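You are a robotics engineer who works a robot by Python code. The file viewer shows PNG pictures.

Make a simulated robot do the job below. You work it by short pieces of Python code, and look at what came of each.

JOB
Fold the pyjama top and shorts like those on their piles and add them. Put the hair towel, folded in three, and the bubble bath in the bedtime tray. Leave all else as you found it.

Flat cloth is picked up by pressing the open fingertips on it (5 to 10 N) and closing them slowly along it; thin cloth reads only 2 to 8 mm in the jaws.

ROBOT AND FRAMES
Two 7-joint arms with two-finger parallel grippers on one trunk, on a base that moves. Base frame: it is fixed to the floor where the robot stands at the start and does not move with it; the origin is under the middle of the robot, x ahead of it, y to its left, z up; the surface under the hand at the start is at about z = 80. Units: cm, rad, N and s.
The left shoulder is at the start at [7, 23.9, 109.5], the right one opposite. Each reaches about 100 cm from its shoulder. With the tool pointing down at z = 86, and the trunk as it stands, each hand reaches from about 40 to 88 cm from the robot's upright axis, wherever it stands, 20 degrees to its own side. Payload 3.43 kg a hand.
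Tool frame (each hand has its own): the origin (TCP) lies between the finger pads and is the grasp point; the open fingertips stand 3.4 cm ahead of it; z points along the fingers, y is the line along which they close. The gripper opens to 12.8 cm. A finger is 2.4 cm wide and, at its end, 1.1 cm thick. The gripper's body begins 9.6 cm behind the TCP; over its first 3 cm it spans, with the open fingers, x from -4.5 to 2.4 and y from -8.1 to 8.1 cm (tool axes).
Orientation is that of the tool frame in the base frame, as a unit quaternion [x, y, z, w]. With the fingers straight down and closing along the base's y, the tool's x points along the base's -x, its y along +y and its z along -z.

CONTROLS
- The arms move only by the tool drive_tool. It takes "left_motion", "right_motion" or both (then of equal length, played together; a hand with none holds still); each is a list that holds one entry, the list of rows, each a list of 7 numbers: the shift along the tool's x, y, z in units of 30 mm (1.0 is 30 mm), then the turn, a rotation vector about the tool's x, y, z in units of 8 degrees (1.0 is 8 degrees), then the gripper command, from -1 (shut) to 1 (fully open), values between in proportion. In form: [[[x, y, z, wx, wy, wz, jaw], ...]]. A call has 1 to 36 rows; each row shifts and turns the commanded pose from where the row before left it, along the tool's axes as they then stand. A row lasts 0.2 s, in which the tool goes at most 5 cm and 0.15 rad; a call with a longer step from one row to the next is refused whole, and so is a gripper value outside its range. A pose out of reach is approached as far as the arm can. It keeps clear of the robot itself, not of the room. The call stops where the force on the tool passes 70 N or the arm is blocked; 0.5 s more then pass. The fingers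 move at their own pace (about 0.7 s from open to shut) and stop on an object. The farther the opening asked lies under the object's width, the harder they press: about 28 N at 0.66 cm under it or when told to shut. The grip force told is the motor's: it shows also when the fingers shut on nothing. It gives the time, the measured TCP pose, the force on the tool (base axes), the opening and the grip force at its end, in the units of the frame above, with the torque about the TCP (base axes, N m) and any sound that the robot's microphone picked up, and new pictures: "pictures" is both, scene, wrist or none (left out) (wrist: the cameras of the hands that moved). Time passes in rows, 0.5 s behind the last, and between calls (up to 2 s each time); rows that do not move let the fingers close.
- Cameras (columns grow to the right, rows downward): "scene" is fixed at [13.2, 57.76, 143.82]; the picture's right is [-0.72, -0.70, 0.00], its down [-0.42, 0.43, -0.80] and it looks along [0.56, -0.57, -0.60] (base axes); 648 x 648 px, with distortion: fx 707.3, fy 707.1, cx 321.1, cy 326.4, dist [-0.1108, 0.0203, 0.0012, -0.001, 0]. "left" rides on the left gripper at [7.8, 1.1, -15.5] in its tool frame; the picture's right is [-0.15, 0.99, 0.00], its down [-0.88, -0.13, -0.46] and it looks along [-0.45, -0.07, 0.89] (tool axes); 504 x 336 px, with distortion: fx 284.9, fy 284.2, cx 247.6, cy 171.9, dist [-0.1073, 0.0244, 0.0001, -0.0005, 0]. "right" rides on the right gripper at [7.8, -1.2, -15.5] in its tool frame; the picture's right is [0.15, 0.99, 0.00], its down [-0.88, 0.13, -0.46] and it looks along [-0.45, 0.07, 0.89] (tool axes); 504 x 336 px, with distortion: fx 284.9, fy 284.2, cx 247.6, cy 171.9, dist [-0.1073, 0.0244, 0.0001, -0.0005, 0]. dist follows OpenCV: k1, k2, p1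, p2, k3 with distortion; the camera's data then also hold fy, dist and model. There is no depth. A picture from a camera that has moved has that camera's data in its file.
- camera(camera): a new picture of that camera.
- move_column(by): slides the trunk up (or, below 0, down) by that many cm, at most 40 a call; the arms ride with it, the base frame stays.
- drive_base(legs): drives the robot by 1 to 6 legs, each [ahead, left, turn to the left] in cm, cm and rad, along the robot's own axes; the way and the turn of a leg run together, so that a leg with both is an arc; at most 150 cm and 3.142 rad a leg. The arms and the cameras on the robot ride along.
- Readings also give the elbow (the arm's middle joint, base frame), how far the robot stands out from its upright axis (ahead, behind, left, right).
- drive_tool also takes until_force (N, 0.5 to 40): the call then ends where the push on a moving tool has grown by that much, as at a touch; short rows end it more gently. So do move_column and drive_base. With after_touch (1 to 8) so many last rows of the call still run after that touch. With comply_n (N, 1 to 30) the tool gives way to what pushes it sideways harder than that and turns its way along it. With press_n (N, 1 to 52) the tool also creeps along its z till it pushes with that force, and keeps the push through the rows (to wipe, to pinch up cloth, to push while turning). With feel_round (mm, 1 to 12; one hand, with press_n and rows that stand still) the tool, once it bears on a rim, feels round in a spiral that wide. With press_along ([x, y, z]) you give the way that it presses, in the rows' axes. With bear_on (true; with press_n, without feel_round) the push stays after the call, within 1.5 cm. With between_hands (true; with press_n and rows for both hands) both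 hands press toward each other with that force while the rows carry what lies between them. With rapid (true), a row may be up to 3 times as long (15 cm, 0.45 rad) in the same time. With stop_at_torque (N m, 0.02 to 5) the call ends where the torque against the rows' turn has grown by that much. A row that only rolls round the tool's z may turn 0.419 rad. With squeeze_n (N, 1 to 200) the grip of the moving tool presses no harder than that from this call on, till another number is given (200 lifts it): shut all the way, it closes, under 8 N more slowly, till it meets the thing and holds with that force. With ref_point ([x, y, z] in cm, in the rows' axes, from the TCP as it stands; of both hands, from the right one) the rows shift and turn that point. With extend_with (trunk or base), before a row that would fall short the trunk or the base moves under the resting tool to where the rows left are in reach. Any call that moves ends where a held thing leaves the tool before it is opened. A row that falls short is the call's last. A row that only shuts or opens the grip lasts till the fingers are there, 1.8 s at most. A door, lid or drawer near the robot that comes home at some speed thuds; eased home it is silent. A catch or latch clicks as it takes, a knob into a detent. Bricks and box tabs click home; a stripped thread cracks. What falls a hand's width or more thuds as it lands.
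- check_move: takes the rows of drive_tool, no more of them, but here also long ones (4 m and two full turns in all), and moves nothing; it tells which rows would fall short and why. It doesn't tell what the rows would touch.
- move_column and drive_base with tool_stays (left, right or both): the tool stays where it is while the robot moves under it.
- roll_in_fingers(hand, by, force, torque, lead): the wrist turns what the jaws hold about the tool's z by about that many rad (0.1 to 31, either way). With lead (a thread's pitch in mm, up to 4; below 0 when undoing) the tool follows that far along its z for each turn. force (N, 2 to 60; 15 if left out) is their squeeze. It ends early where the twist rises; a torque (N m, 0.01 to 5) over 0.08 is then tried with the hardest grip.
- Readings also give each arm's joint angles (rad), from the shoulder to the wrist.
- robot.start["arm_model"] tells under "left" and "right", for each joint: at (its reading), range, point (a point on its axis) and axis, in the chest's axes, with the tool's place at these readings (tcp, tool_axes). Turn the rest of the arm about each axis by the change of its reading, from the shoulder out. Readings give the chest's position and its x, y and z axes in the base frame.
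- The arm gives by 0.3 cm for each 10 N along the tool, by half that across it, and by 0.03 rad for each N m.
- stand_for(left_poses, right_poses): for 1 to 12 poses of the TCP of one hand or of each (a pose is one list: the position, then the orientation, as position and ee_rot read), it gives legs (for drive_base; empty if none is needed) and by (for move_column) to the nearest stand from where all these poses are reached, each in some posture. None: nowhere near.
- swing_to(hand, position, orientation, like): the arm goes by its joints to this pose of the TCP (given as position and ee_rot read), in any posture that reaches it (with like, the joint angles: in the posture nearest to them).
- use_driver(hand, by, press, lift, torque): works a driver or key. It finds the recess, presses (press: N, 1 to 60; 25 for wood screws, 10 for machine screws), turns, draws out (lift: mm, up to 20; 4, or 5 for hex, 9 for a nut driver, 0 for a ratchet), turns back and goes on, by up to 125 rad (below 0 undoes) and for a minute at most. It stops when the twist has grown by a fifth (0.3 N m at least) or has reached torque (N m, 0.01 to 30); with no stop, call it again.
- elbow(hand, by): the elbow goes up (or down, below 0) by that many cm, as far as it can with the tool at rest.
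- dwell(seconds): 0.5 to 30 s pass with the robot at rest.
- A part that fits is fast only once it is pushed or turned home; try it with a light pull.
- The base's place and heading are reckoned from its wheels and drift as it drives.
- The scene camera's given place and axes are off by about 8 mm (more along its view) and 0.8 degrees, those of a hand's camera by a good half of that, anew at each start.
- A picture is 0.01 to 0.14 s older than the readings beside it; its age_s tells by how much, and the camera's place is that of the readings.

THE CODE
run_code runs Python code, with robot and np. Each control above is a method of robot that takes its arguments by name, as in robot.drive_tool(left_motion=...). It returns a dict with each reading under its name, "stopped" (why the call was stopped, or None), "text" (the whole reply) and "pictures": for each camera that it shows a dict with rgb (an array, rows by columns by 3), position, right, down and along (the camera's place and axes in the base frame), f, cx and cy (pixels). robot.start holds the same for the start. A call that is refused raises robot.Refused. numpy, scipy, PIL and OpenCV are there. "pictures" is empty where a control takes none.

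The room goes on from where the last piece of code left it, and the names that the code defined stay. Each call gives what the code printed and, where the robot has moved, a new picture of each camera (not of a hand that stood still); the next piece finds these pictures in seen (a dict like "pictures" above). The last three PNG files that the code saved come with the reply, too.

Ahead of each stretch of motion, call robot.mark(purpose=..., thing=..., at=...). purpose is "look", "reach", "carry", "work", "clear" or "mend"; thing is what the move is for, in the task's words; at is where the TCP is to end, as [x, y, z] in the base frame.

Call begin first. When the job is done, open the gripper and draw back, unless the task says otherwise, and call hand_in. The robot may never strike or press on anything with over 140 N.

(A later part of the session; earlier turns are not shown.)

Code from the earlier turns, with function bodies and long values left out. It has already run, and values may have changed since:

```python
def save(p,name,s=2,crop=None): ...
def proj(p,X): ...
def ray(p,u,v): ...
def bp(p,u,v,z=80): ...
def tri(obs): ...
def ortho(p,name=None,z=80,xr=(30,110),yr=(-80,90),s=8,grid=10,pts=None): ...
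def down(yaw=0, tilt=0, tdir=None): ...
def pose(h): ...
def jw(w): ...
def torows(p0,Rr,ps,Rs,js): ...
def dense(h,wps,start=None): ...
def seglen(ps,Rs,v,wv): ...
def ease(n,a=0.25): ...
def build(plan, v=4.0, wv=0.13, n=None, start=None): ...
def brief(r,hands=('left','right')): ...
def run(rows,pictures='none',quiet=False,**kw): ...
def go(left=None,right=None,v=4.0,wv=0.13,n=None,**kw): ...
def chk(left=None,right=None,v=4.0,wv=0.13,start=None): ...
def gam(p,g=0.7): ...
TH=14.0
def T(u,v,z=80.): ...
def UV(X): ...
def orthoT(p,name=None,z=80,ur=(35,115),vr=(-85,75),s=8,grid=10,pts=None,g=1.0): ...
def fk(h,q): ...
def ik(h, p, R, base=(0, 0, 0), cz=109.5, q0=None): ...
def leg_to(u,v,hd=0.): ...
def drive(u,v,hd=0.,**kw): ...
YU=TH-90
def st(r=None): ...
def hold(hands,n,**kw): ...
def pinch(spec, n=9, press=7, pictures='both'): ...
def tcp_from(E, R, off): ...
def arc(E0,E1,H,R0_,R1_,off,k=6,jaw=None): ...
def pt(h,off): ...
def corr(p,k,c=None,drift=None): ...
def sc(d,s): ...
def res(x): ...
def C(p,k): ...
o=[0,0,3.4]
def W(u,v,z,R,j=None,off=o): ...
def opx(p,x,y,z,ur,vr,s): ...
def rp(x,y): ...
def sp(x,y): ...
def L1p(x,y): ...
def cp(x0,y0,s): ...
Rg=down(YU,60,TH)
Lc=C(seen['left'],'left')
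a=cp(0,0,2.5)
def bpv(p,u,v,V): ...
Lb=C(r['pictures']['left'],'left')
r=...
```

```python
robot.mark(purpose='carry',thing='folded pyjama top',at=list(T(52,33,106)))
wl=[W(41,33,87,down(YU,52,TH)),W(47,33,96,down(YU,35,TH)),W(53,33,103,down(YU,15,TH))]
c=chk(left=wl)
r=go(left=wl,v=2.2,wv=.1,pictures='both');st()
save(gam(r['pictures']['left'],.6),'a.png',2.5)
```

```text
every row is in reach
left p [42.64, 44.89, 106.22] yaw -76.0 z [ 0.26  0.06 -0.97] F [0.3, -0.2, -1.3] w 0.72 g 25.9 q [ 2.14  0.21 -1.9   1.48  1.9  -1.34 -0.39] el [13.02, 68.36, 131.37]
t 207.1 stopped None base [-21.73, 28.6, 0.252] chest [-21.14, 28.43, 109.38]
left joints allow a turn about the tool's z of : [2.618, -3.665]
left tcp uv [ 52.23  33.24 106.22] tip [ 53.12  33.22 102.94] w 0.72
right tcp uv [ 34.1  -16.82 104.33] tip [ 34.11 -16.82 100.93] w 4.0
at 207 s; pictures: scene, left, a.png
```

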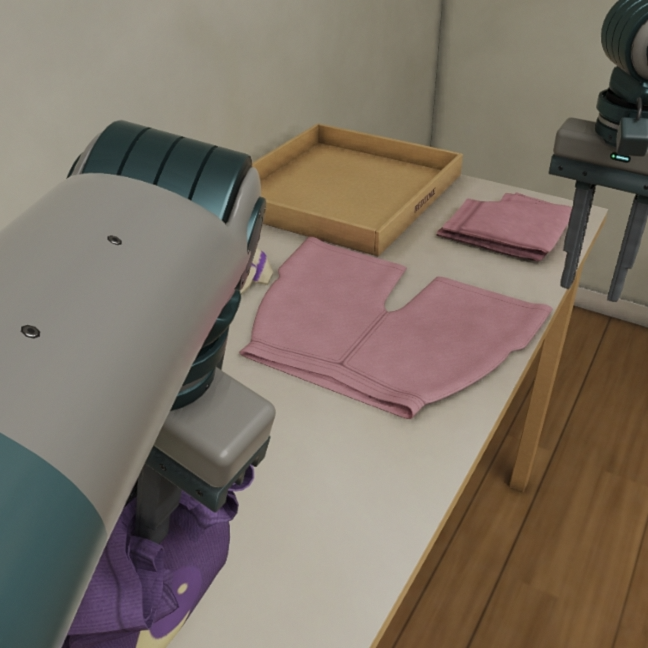

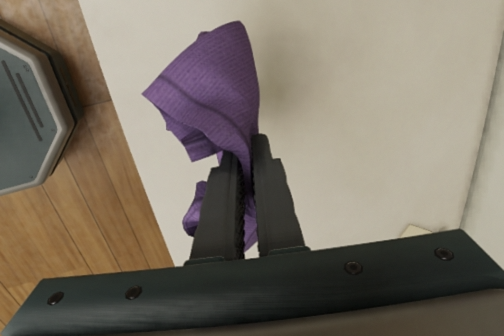

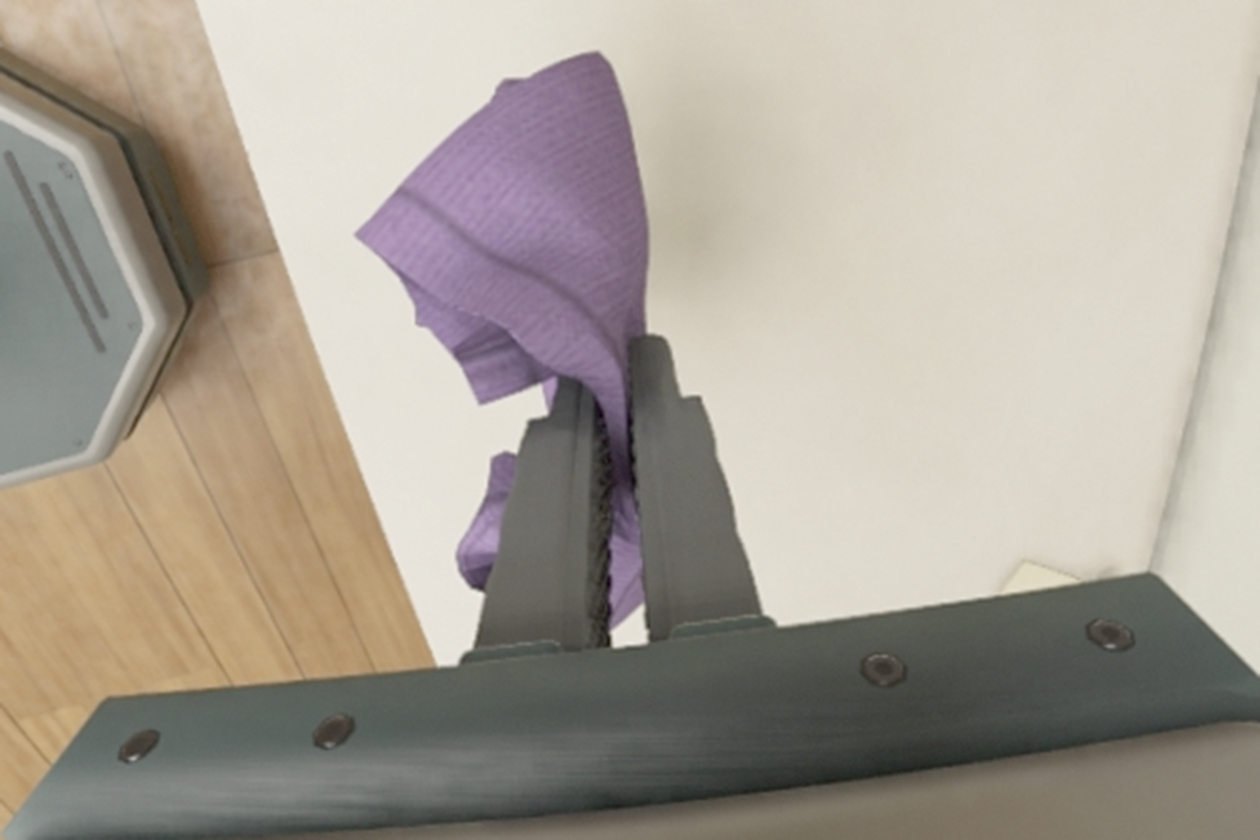

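```python
save(gam(seen['scene'],.55),'a.png',6,(60,450,270,648))
print(UV(tri([(C(seen['left'],'left'),*a(600,52)),(C(seen['scene'],'scene'),70,640)])[0]))
```

```text
[ 53.46  40.74 101.9 ]
at 207 s; pictures: a.png
```

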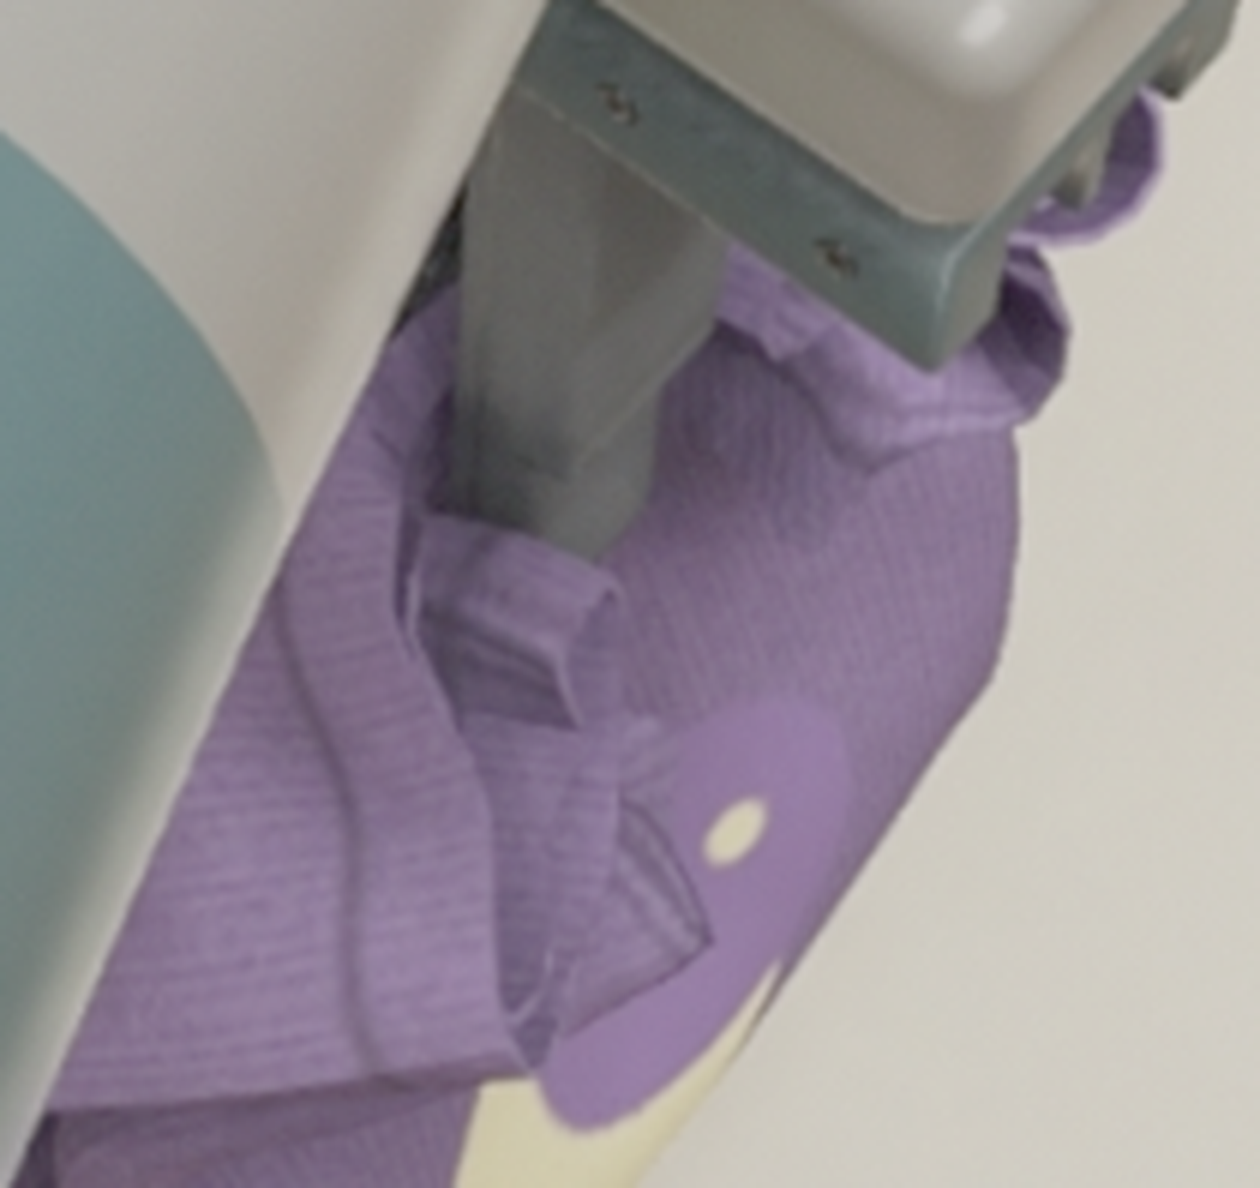

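```python
robot.mark(purpose='carry',thing='folded pyjama top, to its pile',at=list(T(91,54.6,88)))
r=drive(9,30);st()
YF=YU+180
wl=[W(82,33,104,down(YU+60,10,TH)),W(89,38,104.5,down(YU+120,15,TH)),W(96,48,104,down(YF,32,TH)),W(100,54.6,102,down(YF,45,TH))]
c=chk(left=wl)
if 'every row is in reach' in c['text']:
    r=go(left=wl,v=3,wv=.12,pictures='both');st()
    L15=r['pictures']['left'];save(gam(L15,.6),'a.png',2.5)
    orthoT(C(L15,'left'),'b.png',z=83.2,ur=(75,118),vr=(35,75),s=22,grid=5,g=.6)
```

```text
left p [66.08, 46.7, 106.14] yaw -76.5 z [ 0.25  0.05 -0.97] F [0.0, -0.2, -0.8] w 0.72 g 26.5 q [ 2.14  0.21 -1.9   1.48  1.9  -1.34 -0.39] el [36.99, 70.48, 131.45]
right p [60.04, -6.22, 104.28] yaw -76.2 z [-0.  0. -1.] F [0.4, 0.8, 0.6] w 4.0 g 0.0 q [ 2.14  1.31 -1.74  1.86 -1.32  1.89 -1.  ] el [35.7, -27.01, 117.0]
t 209.4 stopped None base [1.11, 31.11, 0.233] chest [2.06, 31.02, 109.39]
base uv [ 8.6  29.92  0.  ] -0.6500833734518174 [70.3, 29.9, 37.4, 72.1]
left tcp uv [ 75.41  29.33 106.14] tip [ 76.3   29.3  102.86] w 0.72
right tcp uv [ 56.75 -20.56 104.28] tip [ 56.74 -20.55 100.88] w 4.0
every row is in reach
left p [81.51, 76.62, 104.5] yaw 103.7 z [ 0.68  0.17 -0.71] F [0.2, -0.2, -0.7] w 0.71 g 24.3 q [ 2.04  0.51 -2.13  1.28  1.46 -0.82  2.47] el [32.68, 82.45, 125.61]
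t 216.3 stopped None base [1.1, 31.11, 0.233] chest [1.98, 31.12, 109.45]
left joints allow a turn about the tool's z of : [5.411, -0.524]
left tcp uv [ 97.62  54.63 104.5 ] tip [100.02  54.62 102.08] w 0.71
right tcp uv [ 56.62 -20.57 104.29] tip [ 56.61 -20.56 100.89] w 4.0
at 216 s; pictures: scene, right, left, a.png, b.png
```

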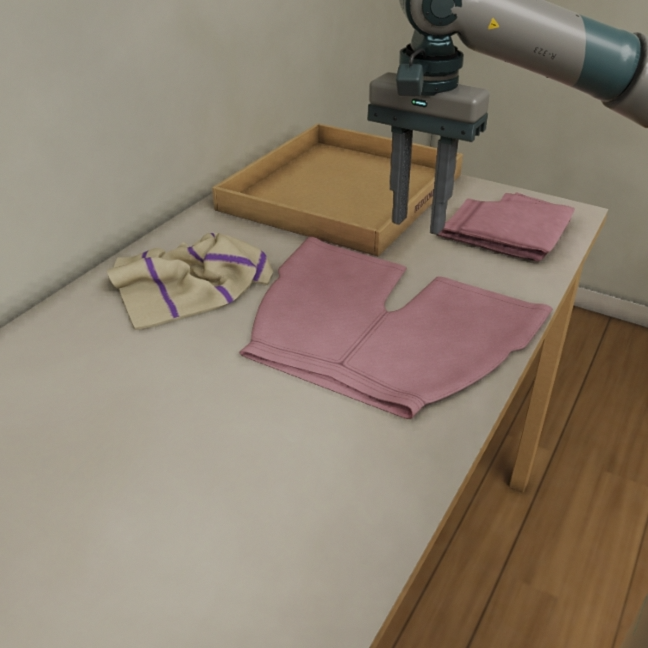

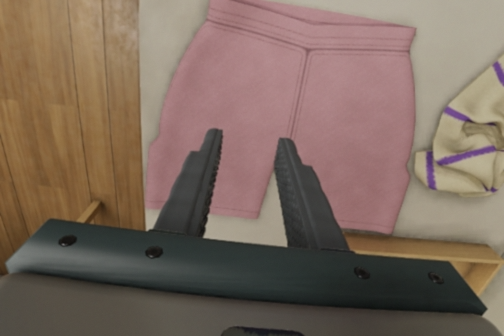

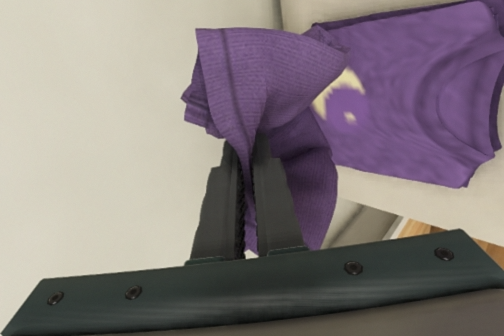

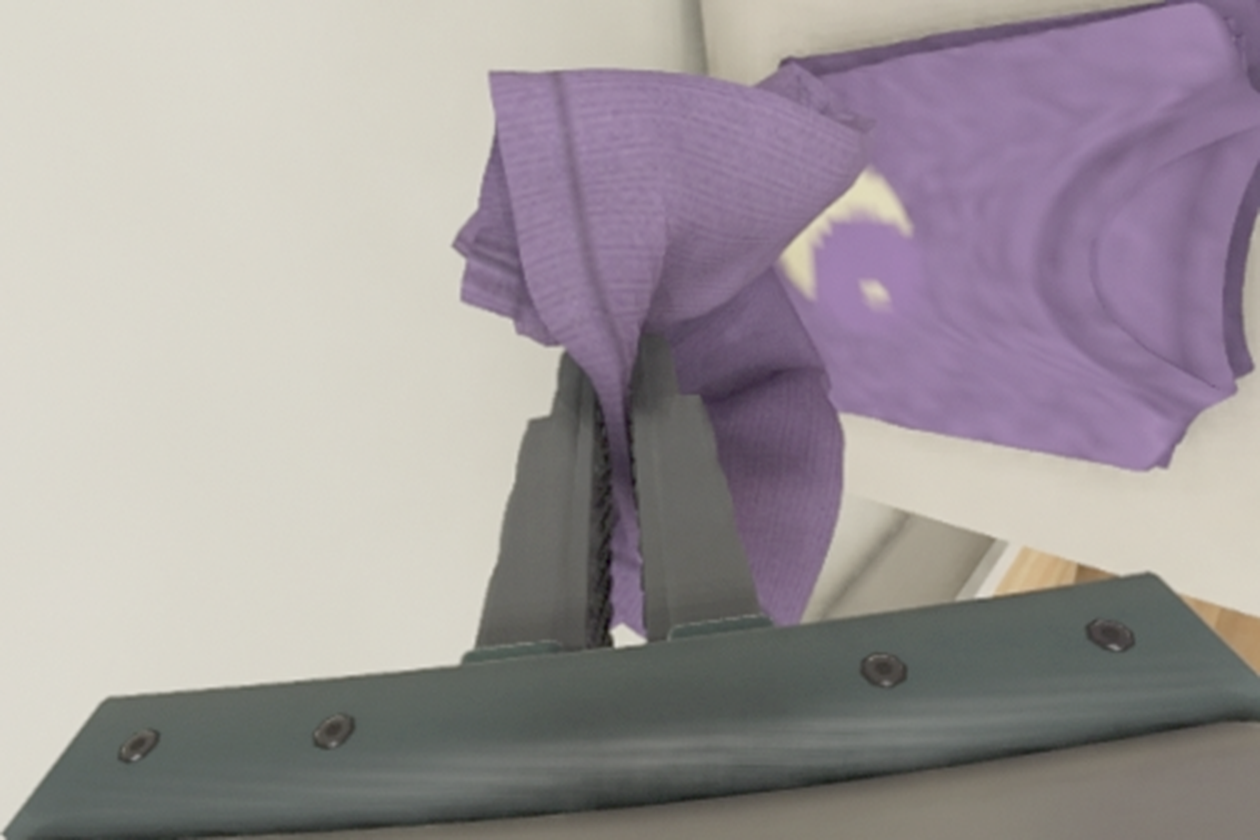

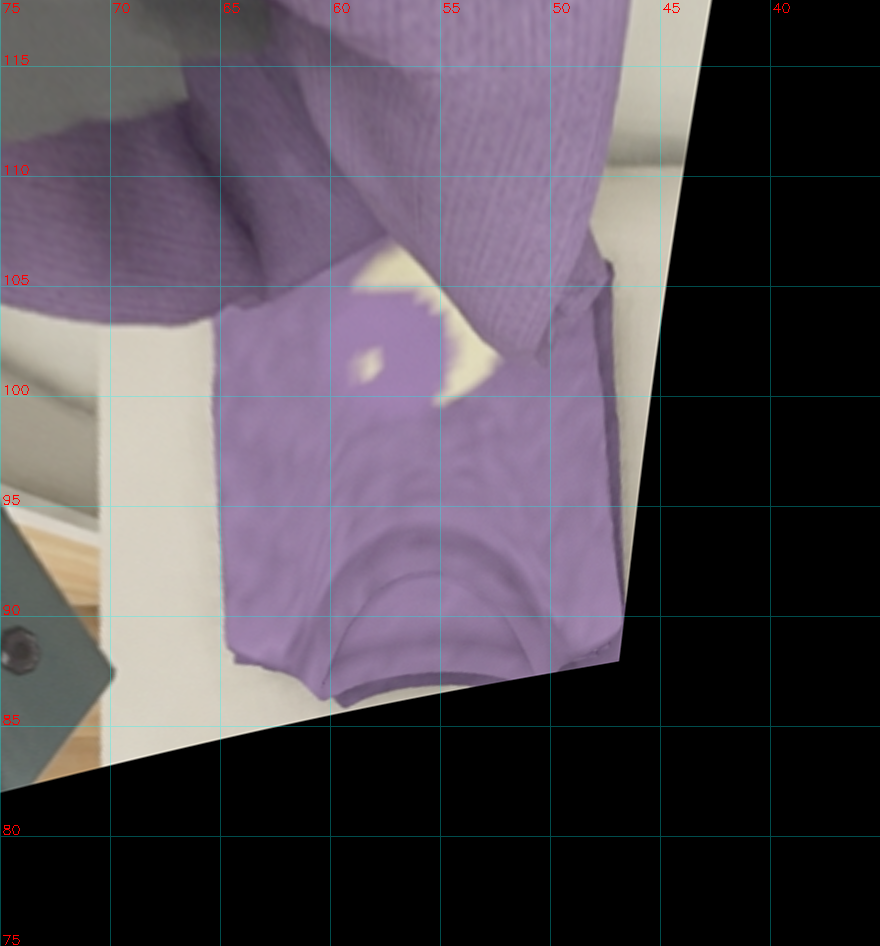

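```python
wl=[W(105.5,56.4,101.5,down(YF,45,TH)),W(105.3,56.4,99,down(YF,45,TH)),W(100.3,56.3,96.8,down(YF,48,TH)),W(96.5,56.2,93.3,down(YF,45,TH))]
c=chk(left=wl,v=1.5)
if 'every row is in reach' in c['text']:
    r=go(left=wl,v=1.5,pictures='wrist');st()
    L16=r['pictures']['left'];save(gam(L16,.6),'a.png',2.5)
    orthoT(C(L16,'left'),'b.png',z=84,ur=(75,118),vr=(35,75),s=22,grid=5,g=.6)
```

```text
every row is in reach
left p [77.83, 77.21, 95.72] yaw 104.0 z [ 0.69  0.17 -0.7 ] F [0.2, 0.1, 0.0] w 0.71 g 24.6 q [ 1.9   0.64 -2.05  1.49  1.14 -0.84  2.69] el [31.01, 86.75, 120.01]
t 220.7 stopped None base [1.1, 31.11, 0.233] chest [1.96, 31.1, 109.44]
left joints allow a turn about the tool's z of : [5.76, -0.349]
left tcp uv [94.2  56.09 95.72] tip [96.61 56.09 93.33] w 0.71
right tcp uv [ 56.64 -20.6  104.25] tip [ 56.63 -20.59 100.85] w 4.0
at 221 s; pictures: scene, left, a.png, b.png
```

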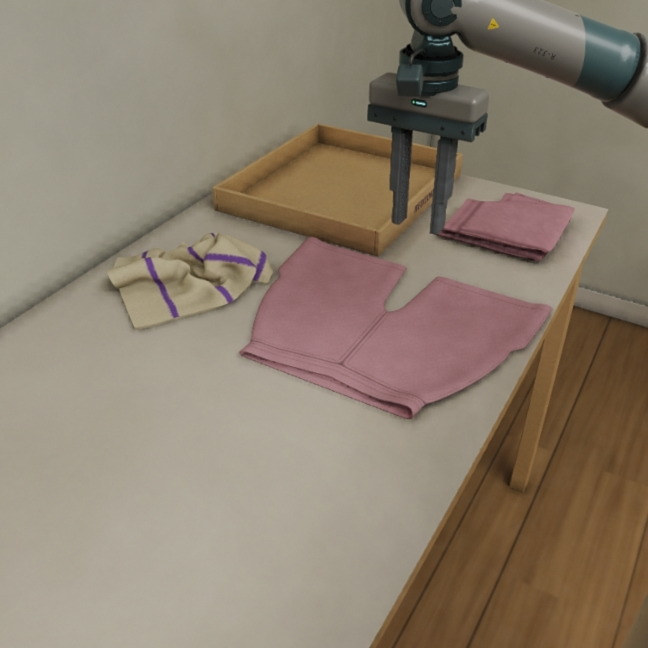

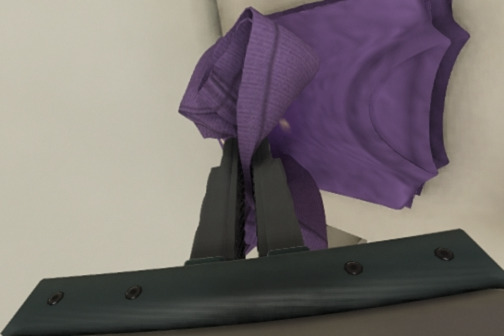

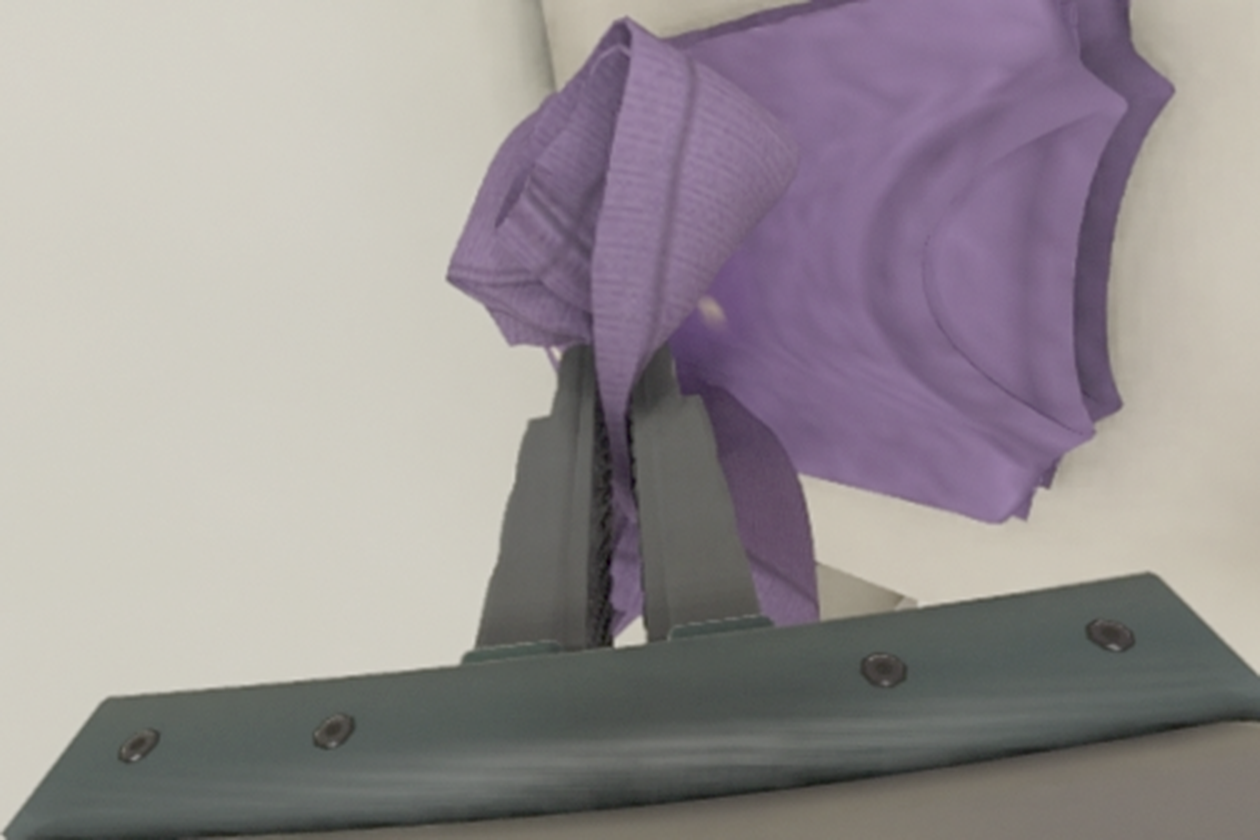

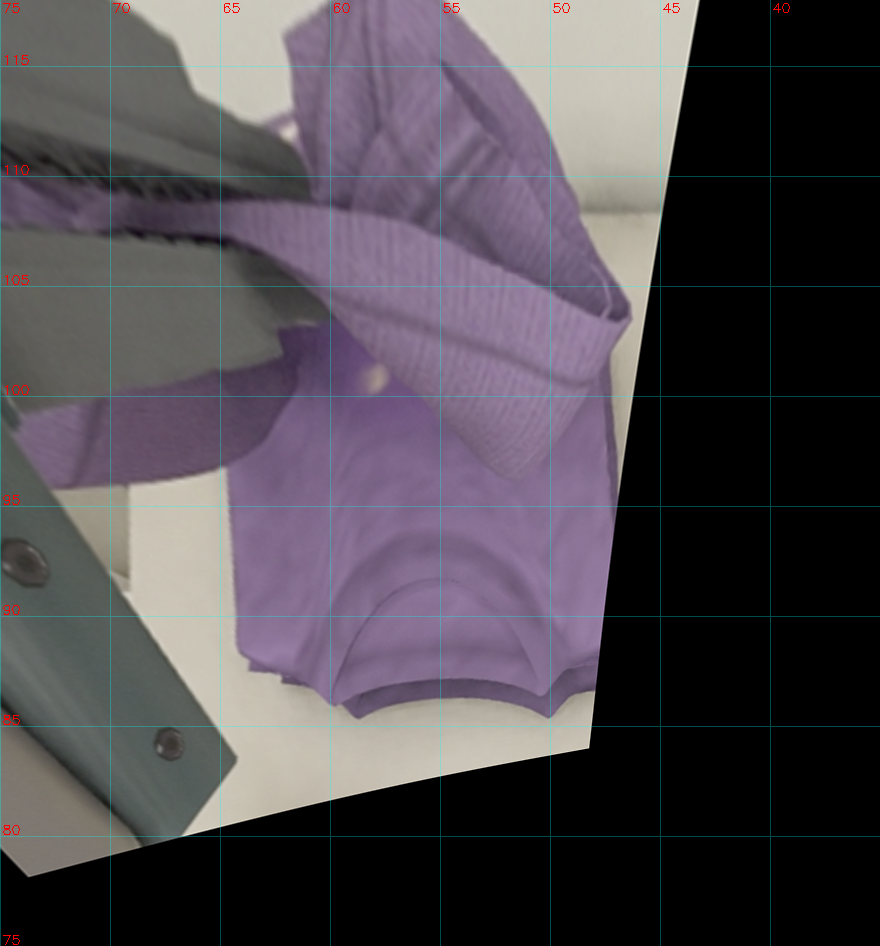

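```python
wl=[W(93.6,56.1,89.5,down(YF,38,TH)),W(92.0,56.0,85.6,down(YF,30,TH))]
r=go(left=wl,v=1.3,pictures='wrist');st()
L17=r['pictures']['left'];save(gam(L17,.6),'a.png',2.5)
orthoT(C(L17,'left'),'b.png',z=85,ur=(75,118),vr=(35,75),s=22,grid=5,g=.6)
```

```text
left p [74.12, 76.38, 88.72] yaw 104.4 z [ 0.49  0.12 -0.87] F [0.8, -0.3, 1.9] w 0.72 g 25.8 q [ 1.84  0.62 -2.05  1.45  1.4  -0.93  2.52] el [32.29, 86.1, 118.1]
t 223.0 stopped None base [1.1, 31.11, 0.233] chest [1.95, 31.07, 109.46]
left joints allow a turn about the tool's z of : [5.411, -0.524]
left tcp uv [90.4  56.18 88.72] tip [92.1  56.19 85.78] w 0.72
right tcp uv [ 56.74 -20.64 104.37] tip [ 56.74 -20.63 100.97] w 4.0
at 223 s; pictures: scene, left, a.png, b.png
```

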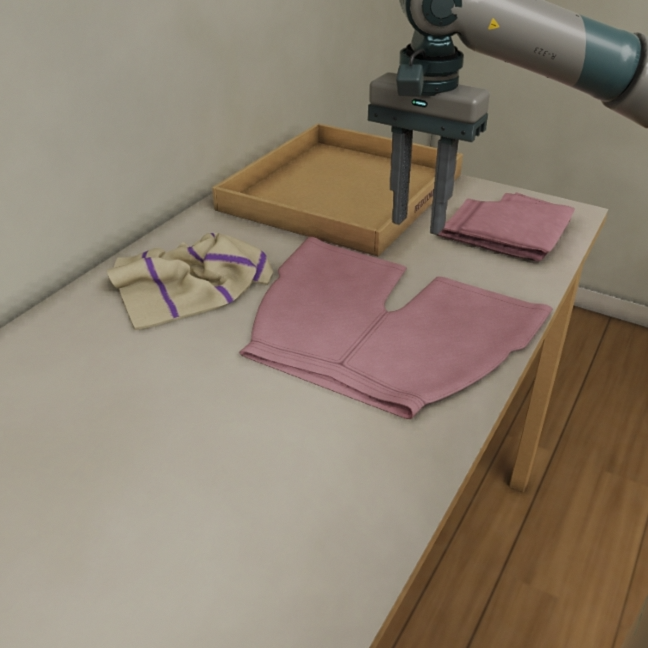

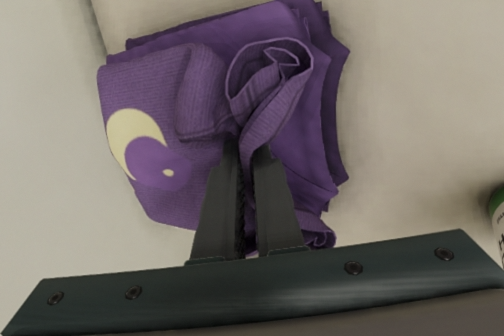

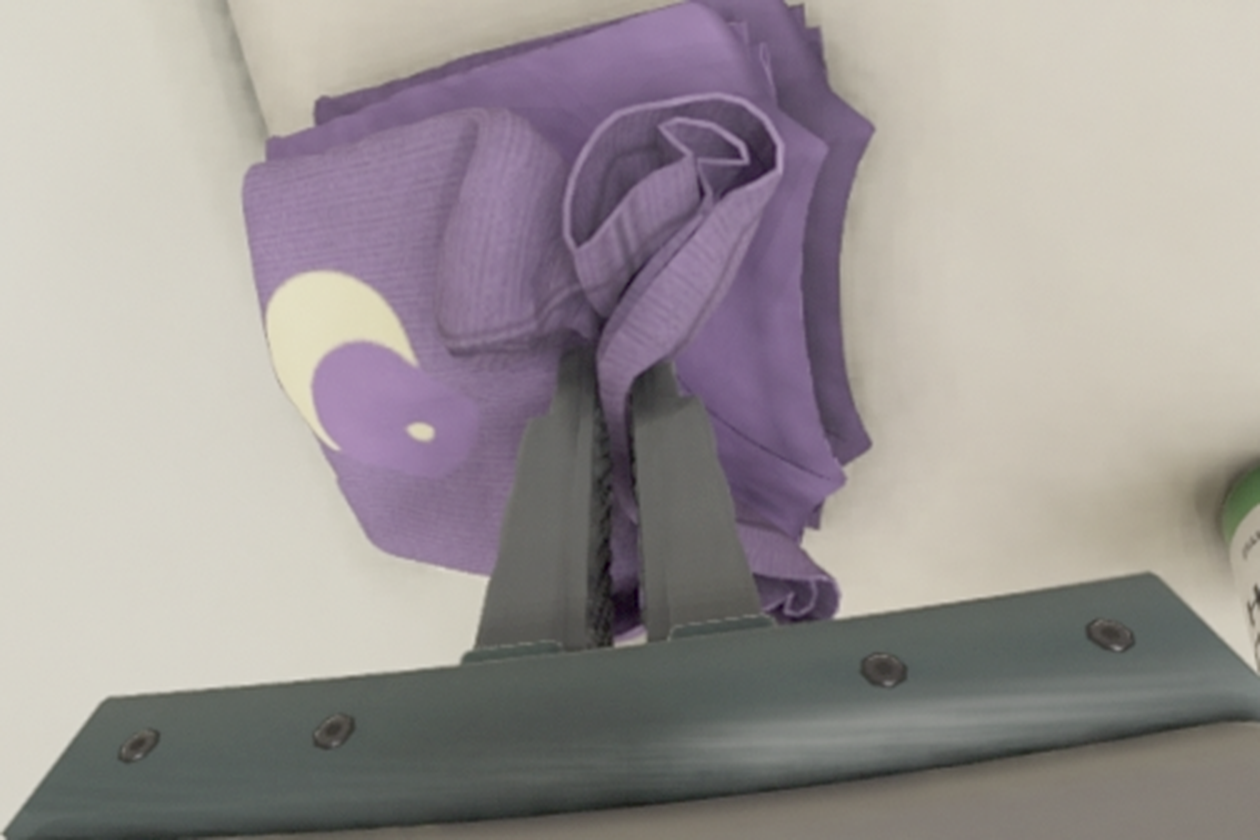

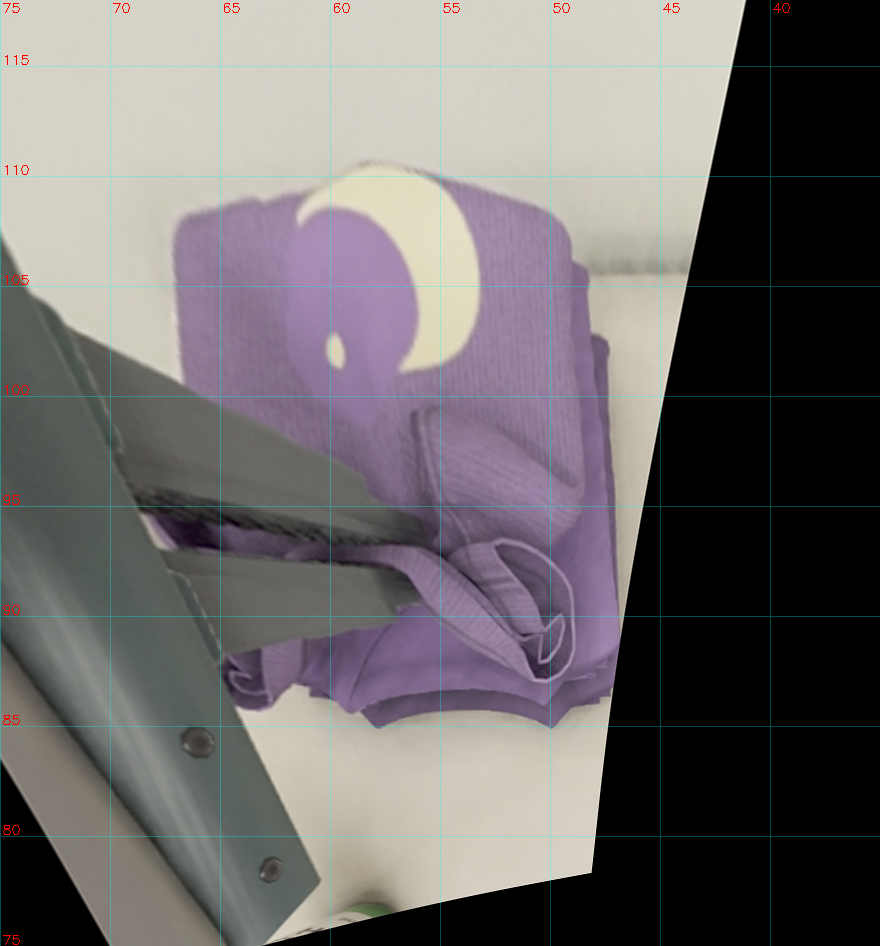

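```python
r=go(left=[W(91.7,55.3,85.6,down(YF,30,TH))],v=1,quiet=True)
robot.mark(purpose='clear',thing='folded pyjama top',at=list(T(90,55.5,99)))
r=go(left=[W(91.7,55.3,86.1,down(YF,30,TH),jw(2.6))],n=4,quiet=True)
wl=[W(88.5,55.3,89,down(YF,22,TH),jw(3)),W(89,55.5,95,down(YF-20,20,TH),jw(5)),W(99,56,96,down(TH,28,TH),jw(8))]
c=chk(left=wl)
r=go(left=wl,v=2.5,wv=.13,pictures='wrist');st()
L18=r['pictures']['left'];save(gam(L18,.6),'a.png',2.5)
orthoT(C(L18,'left'),'b.png',z=85.3,ur=(75,118),vr=(35,75),s=22,grid=5,g=.6)
```

```text
every row is in reach
left p [81.07, 77.86, 99.01] yaw 13.7 z [ 0.46  0.11 -0.88] F [-0.2, 0.4, 0.4] w 7.97 g 0.1 q [ 1.86  0.46 -1.9   0.99  1.65 -1.12  0.55] el [36.26, 80.69, 119.8]
t 229.6 stopped None base [1.1, 31.11, 0.233] chest [1.99, 31.08, 109.49]
left joints allow a turn about the tool's z of : [3.491, -2.443]
left tcp uv [97.5  55.93 99.01] tip [99.1  55.93 96.01] w 7.97
right tcp uv [ 56.76 -20.62 104.37] tip [ 56.76 -20.61 100.97] w 4.0
at 230 s; pictures: scene, left, a.png, b.png
```

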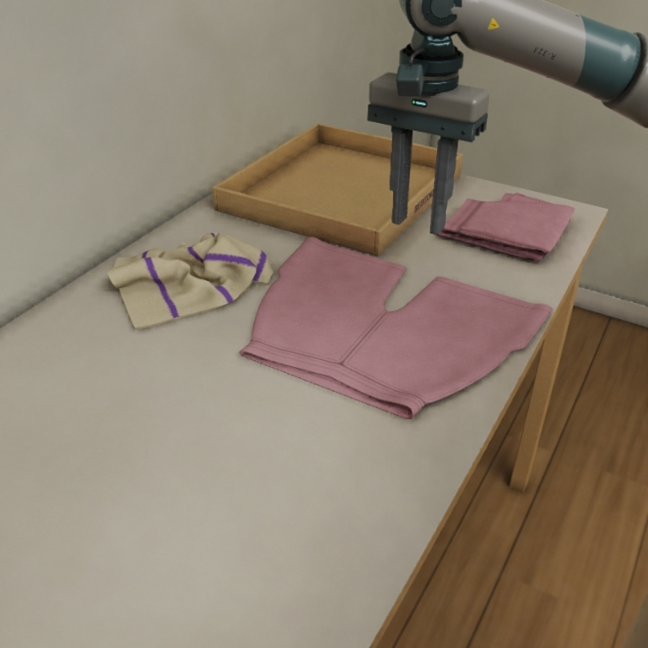

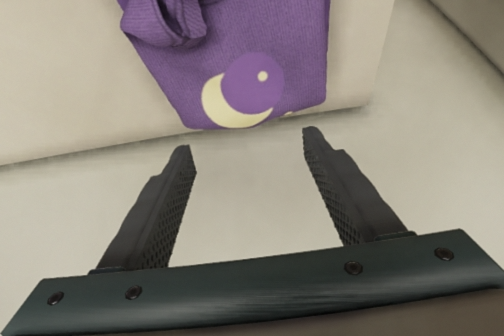

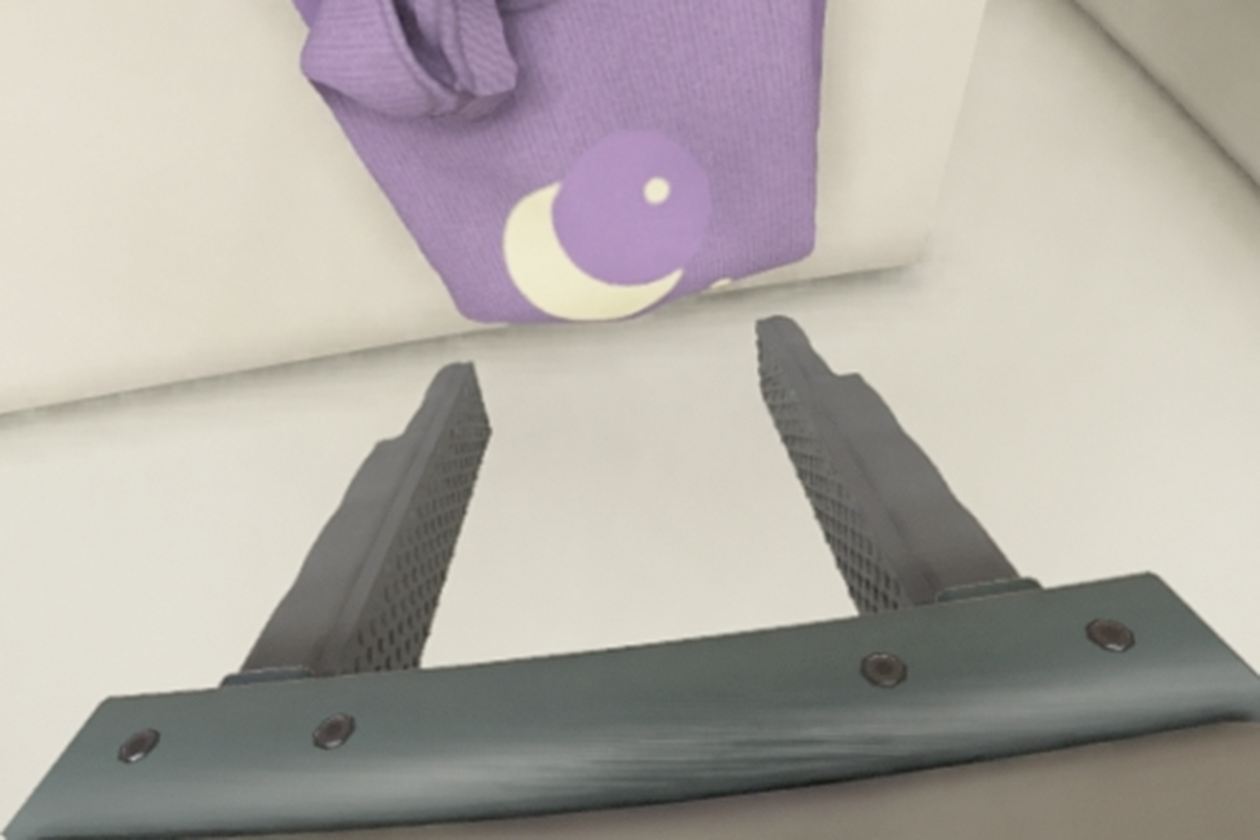

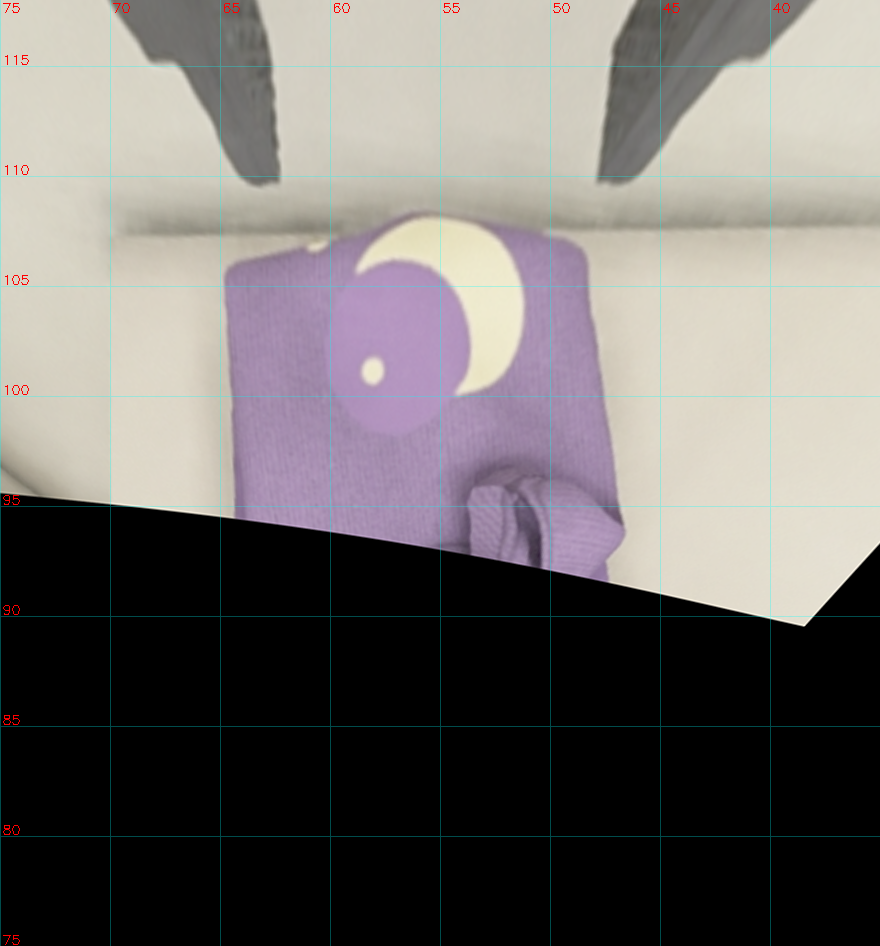

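```python
robot.mark(purpose='work',thing='pyjama top, smooth the collar',at=list(T(84,55.6,90)))
wl=[W(101,55.6,90,down(TH,27,TH),jw(7.6)),W(100.5,55.6,86.5,down(TH,27,TH),jw(7.6))]
c=chk(left=wl)
r=go(left=wl,v=2.5,quiet=True);st();print(r['left_contact_force'])
r=go(left=[W(93,55.6,86.2,down(TH,18,TH)),W(86,55.6,85.7,down(TH,8,TH)),W(84.5,55.6,90,down(TH,5,TH)),W(88,55,99,down(TH,5,TH),jw(12))],v=1.8,pictures='wrist');st()
L19=r['pictures']['left'];save(gam(L19,.6),'a.png',2.5)
orthoT(C(L19,'left'),'b.png',z=85.3,ur=(75,118),vr=(35,75),s=22,grid=5,g=.6)
```

```text
every row is in reach
left tcp uv [98.75 55.67 89.58] tip [100.3   55.67  86.55] w 7.53
right tcp uv [ 56.74 -20.63 104.37] tip [ 56.75 -20.62 100.97] w 4.0
[0.4, 0.6, 0.3]
left p [71.93, 74.45, 102.31] yaw 13.9 z [ 0.08  0.02 -1.  ] F [0.2, 0.4, 0.2] w 11.95 g 0.1 q [ 1.93  0.42 -1.88  0.95  1.89 -1.56  0.49] el [36.42, 79.44, 122.99]
t 236.1 stopped None base [1.1, 31.11, 0.233] chest [2.11, 30.95, 109.41]
left joints allow a turn about the tool's z of : [3.491, -2.618]
left tcp uv [ 87.8   54.84 102.31] tip [88.09 54.84 98.92] w 11.95
right tcp uv [ 56.76 -20.62 104.37] tip [ 56.76 -20.61 100.97] w 4.0
at 236 s; pictures: scene, left, a.png, b.png
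```

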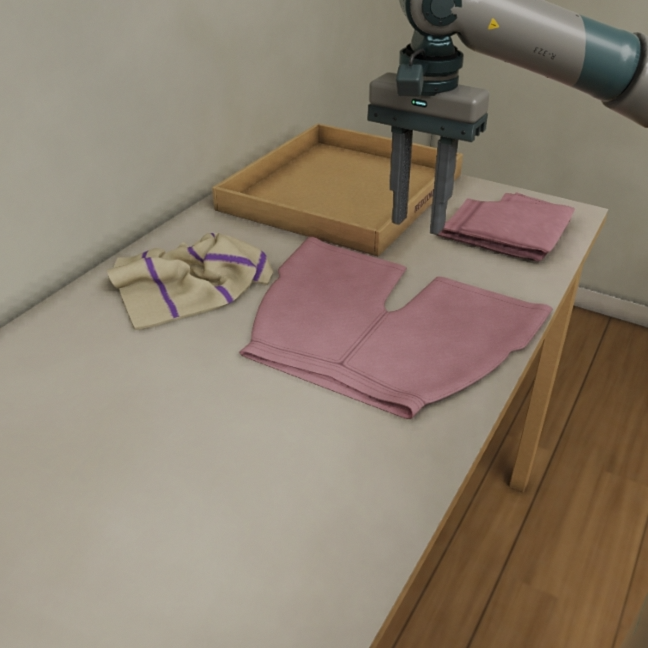

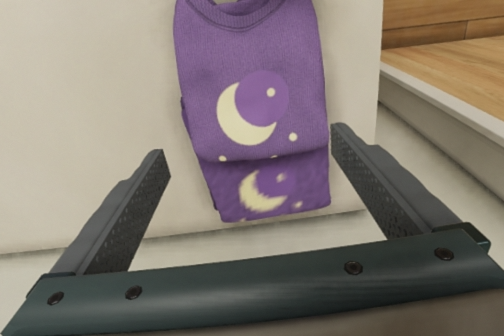

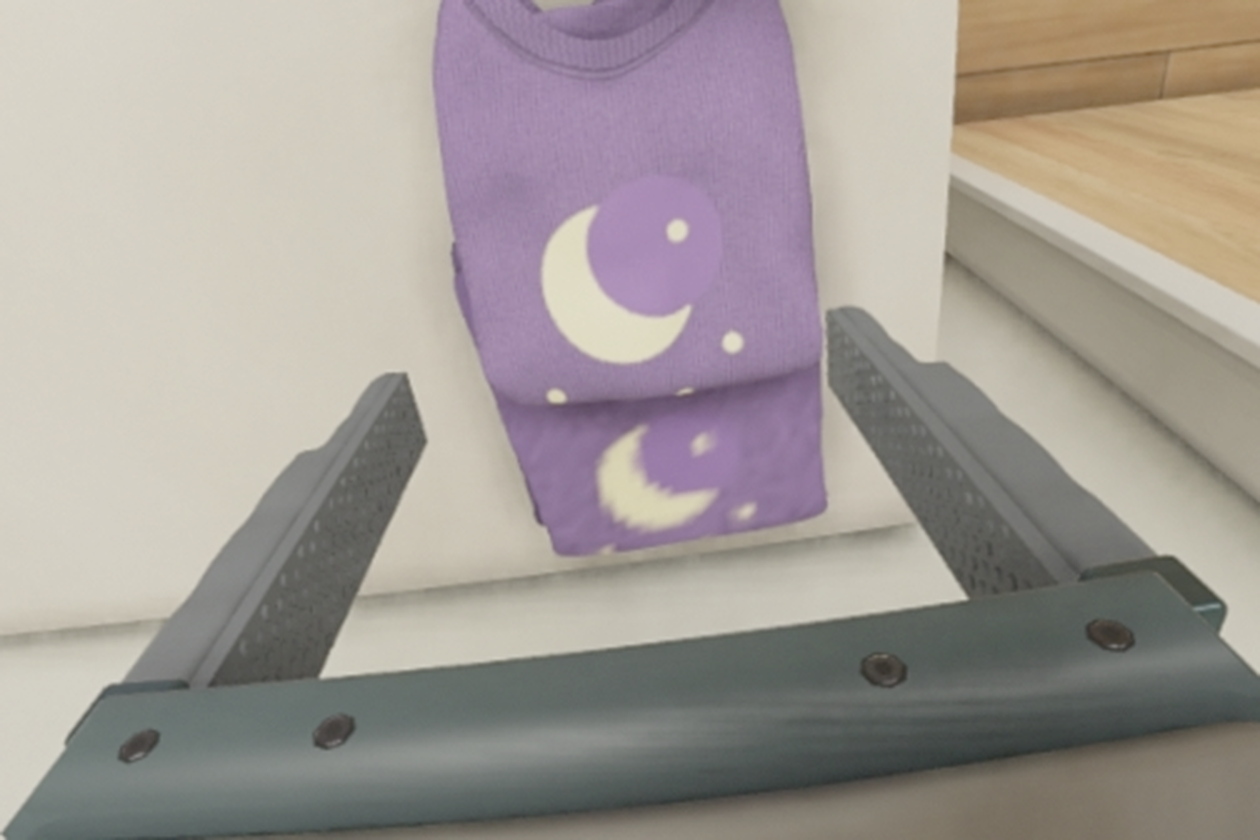

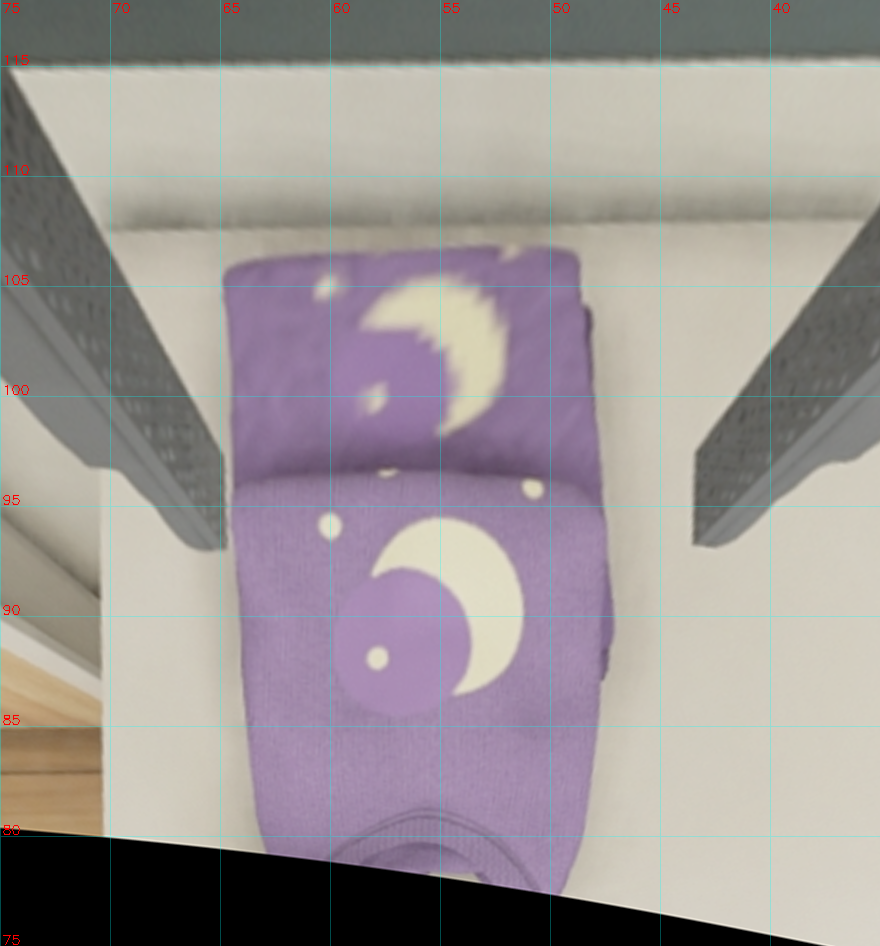

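```python
robot.mark(purpose='mend',thing='pyjama top on its pile',at=list(T(74,50,106)))
r=go(left=[W(74,50,103,down(TH,0,TH),jw(12))],v=3,pictures='wrist');st()
L20=r['pictures']['left'];save(gam(L20,.6),'a.png',2.5)
orthoT(C(L20,'left'),'b.png',z=83,ur=(62,112),vr=(35,75),s=20,grid=5,g=.6)
```

```text
left p [59.59, 66.61, 106.26] yaw 14.3 z [ 0.    0.01 -1.  ] F [-0.6, -0.1, 0.0] w 11.95 g 0.0 q [ 2.1   0.57 -1.88  1.49  2.   -1.6   0.87] el [30.09, 83.91, 127.89]
t 238.2 stopped None base [1.1, 31.11, 0.233] chest [2.07, 30.94, 109.42]
left joints allow a turn about the tool's z of : [3.84, -2.443]
left tcp uv [ 73.93  50.22 106.26] tip [ 73.94  50.23 102.86] w 11.95
right tcp uv [ 56.77 -20.63 104.36] tip [ 56.76 -20.61 100.96] w 4.0
at 238 s; pictures: scene, left, a.png, b.png
```

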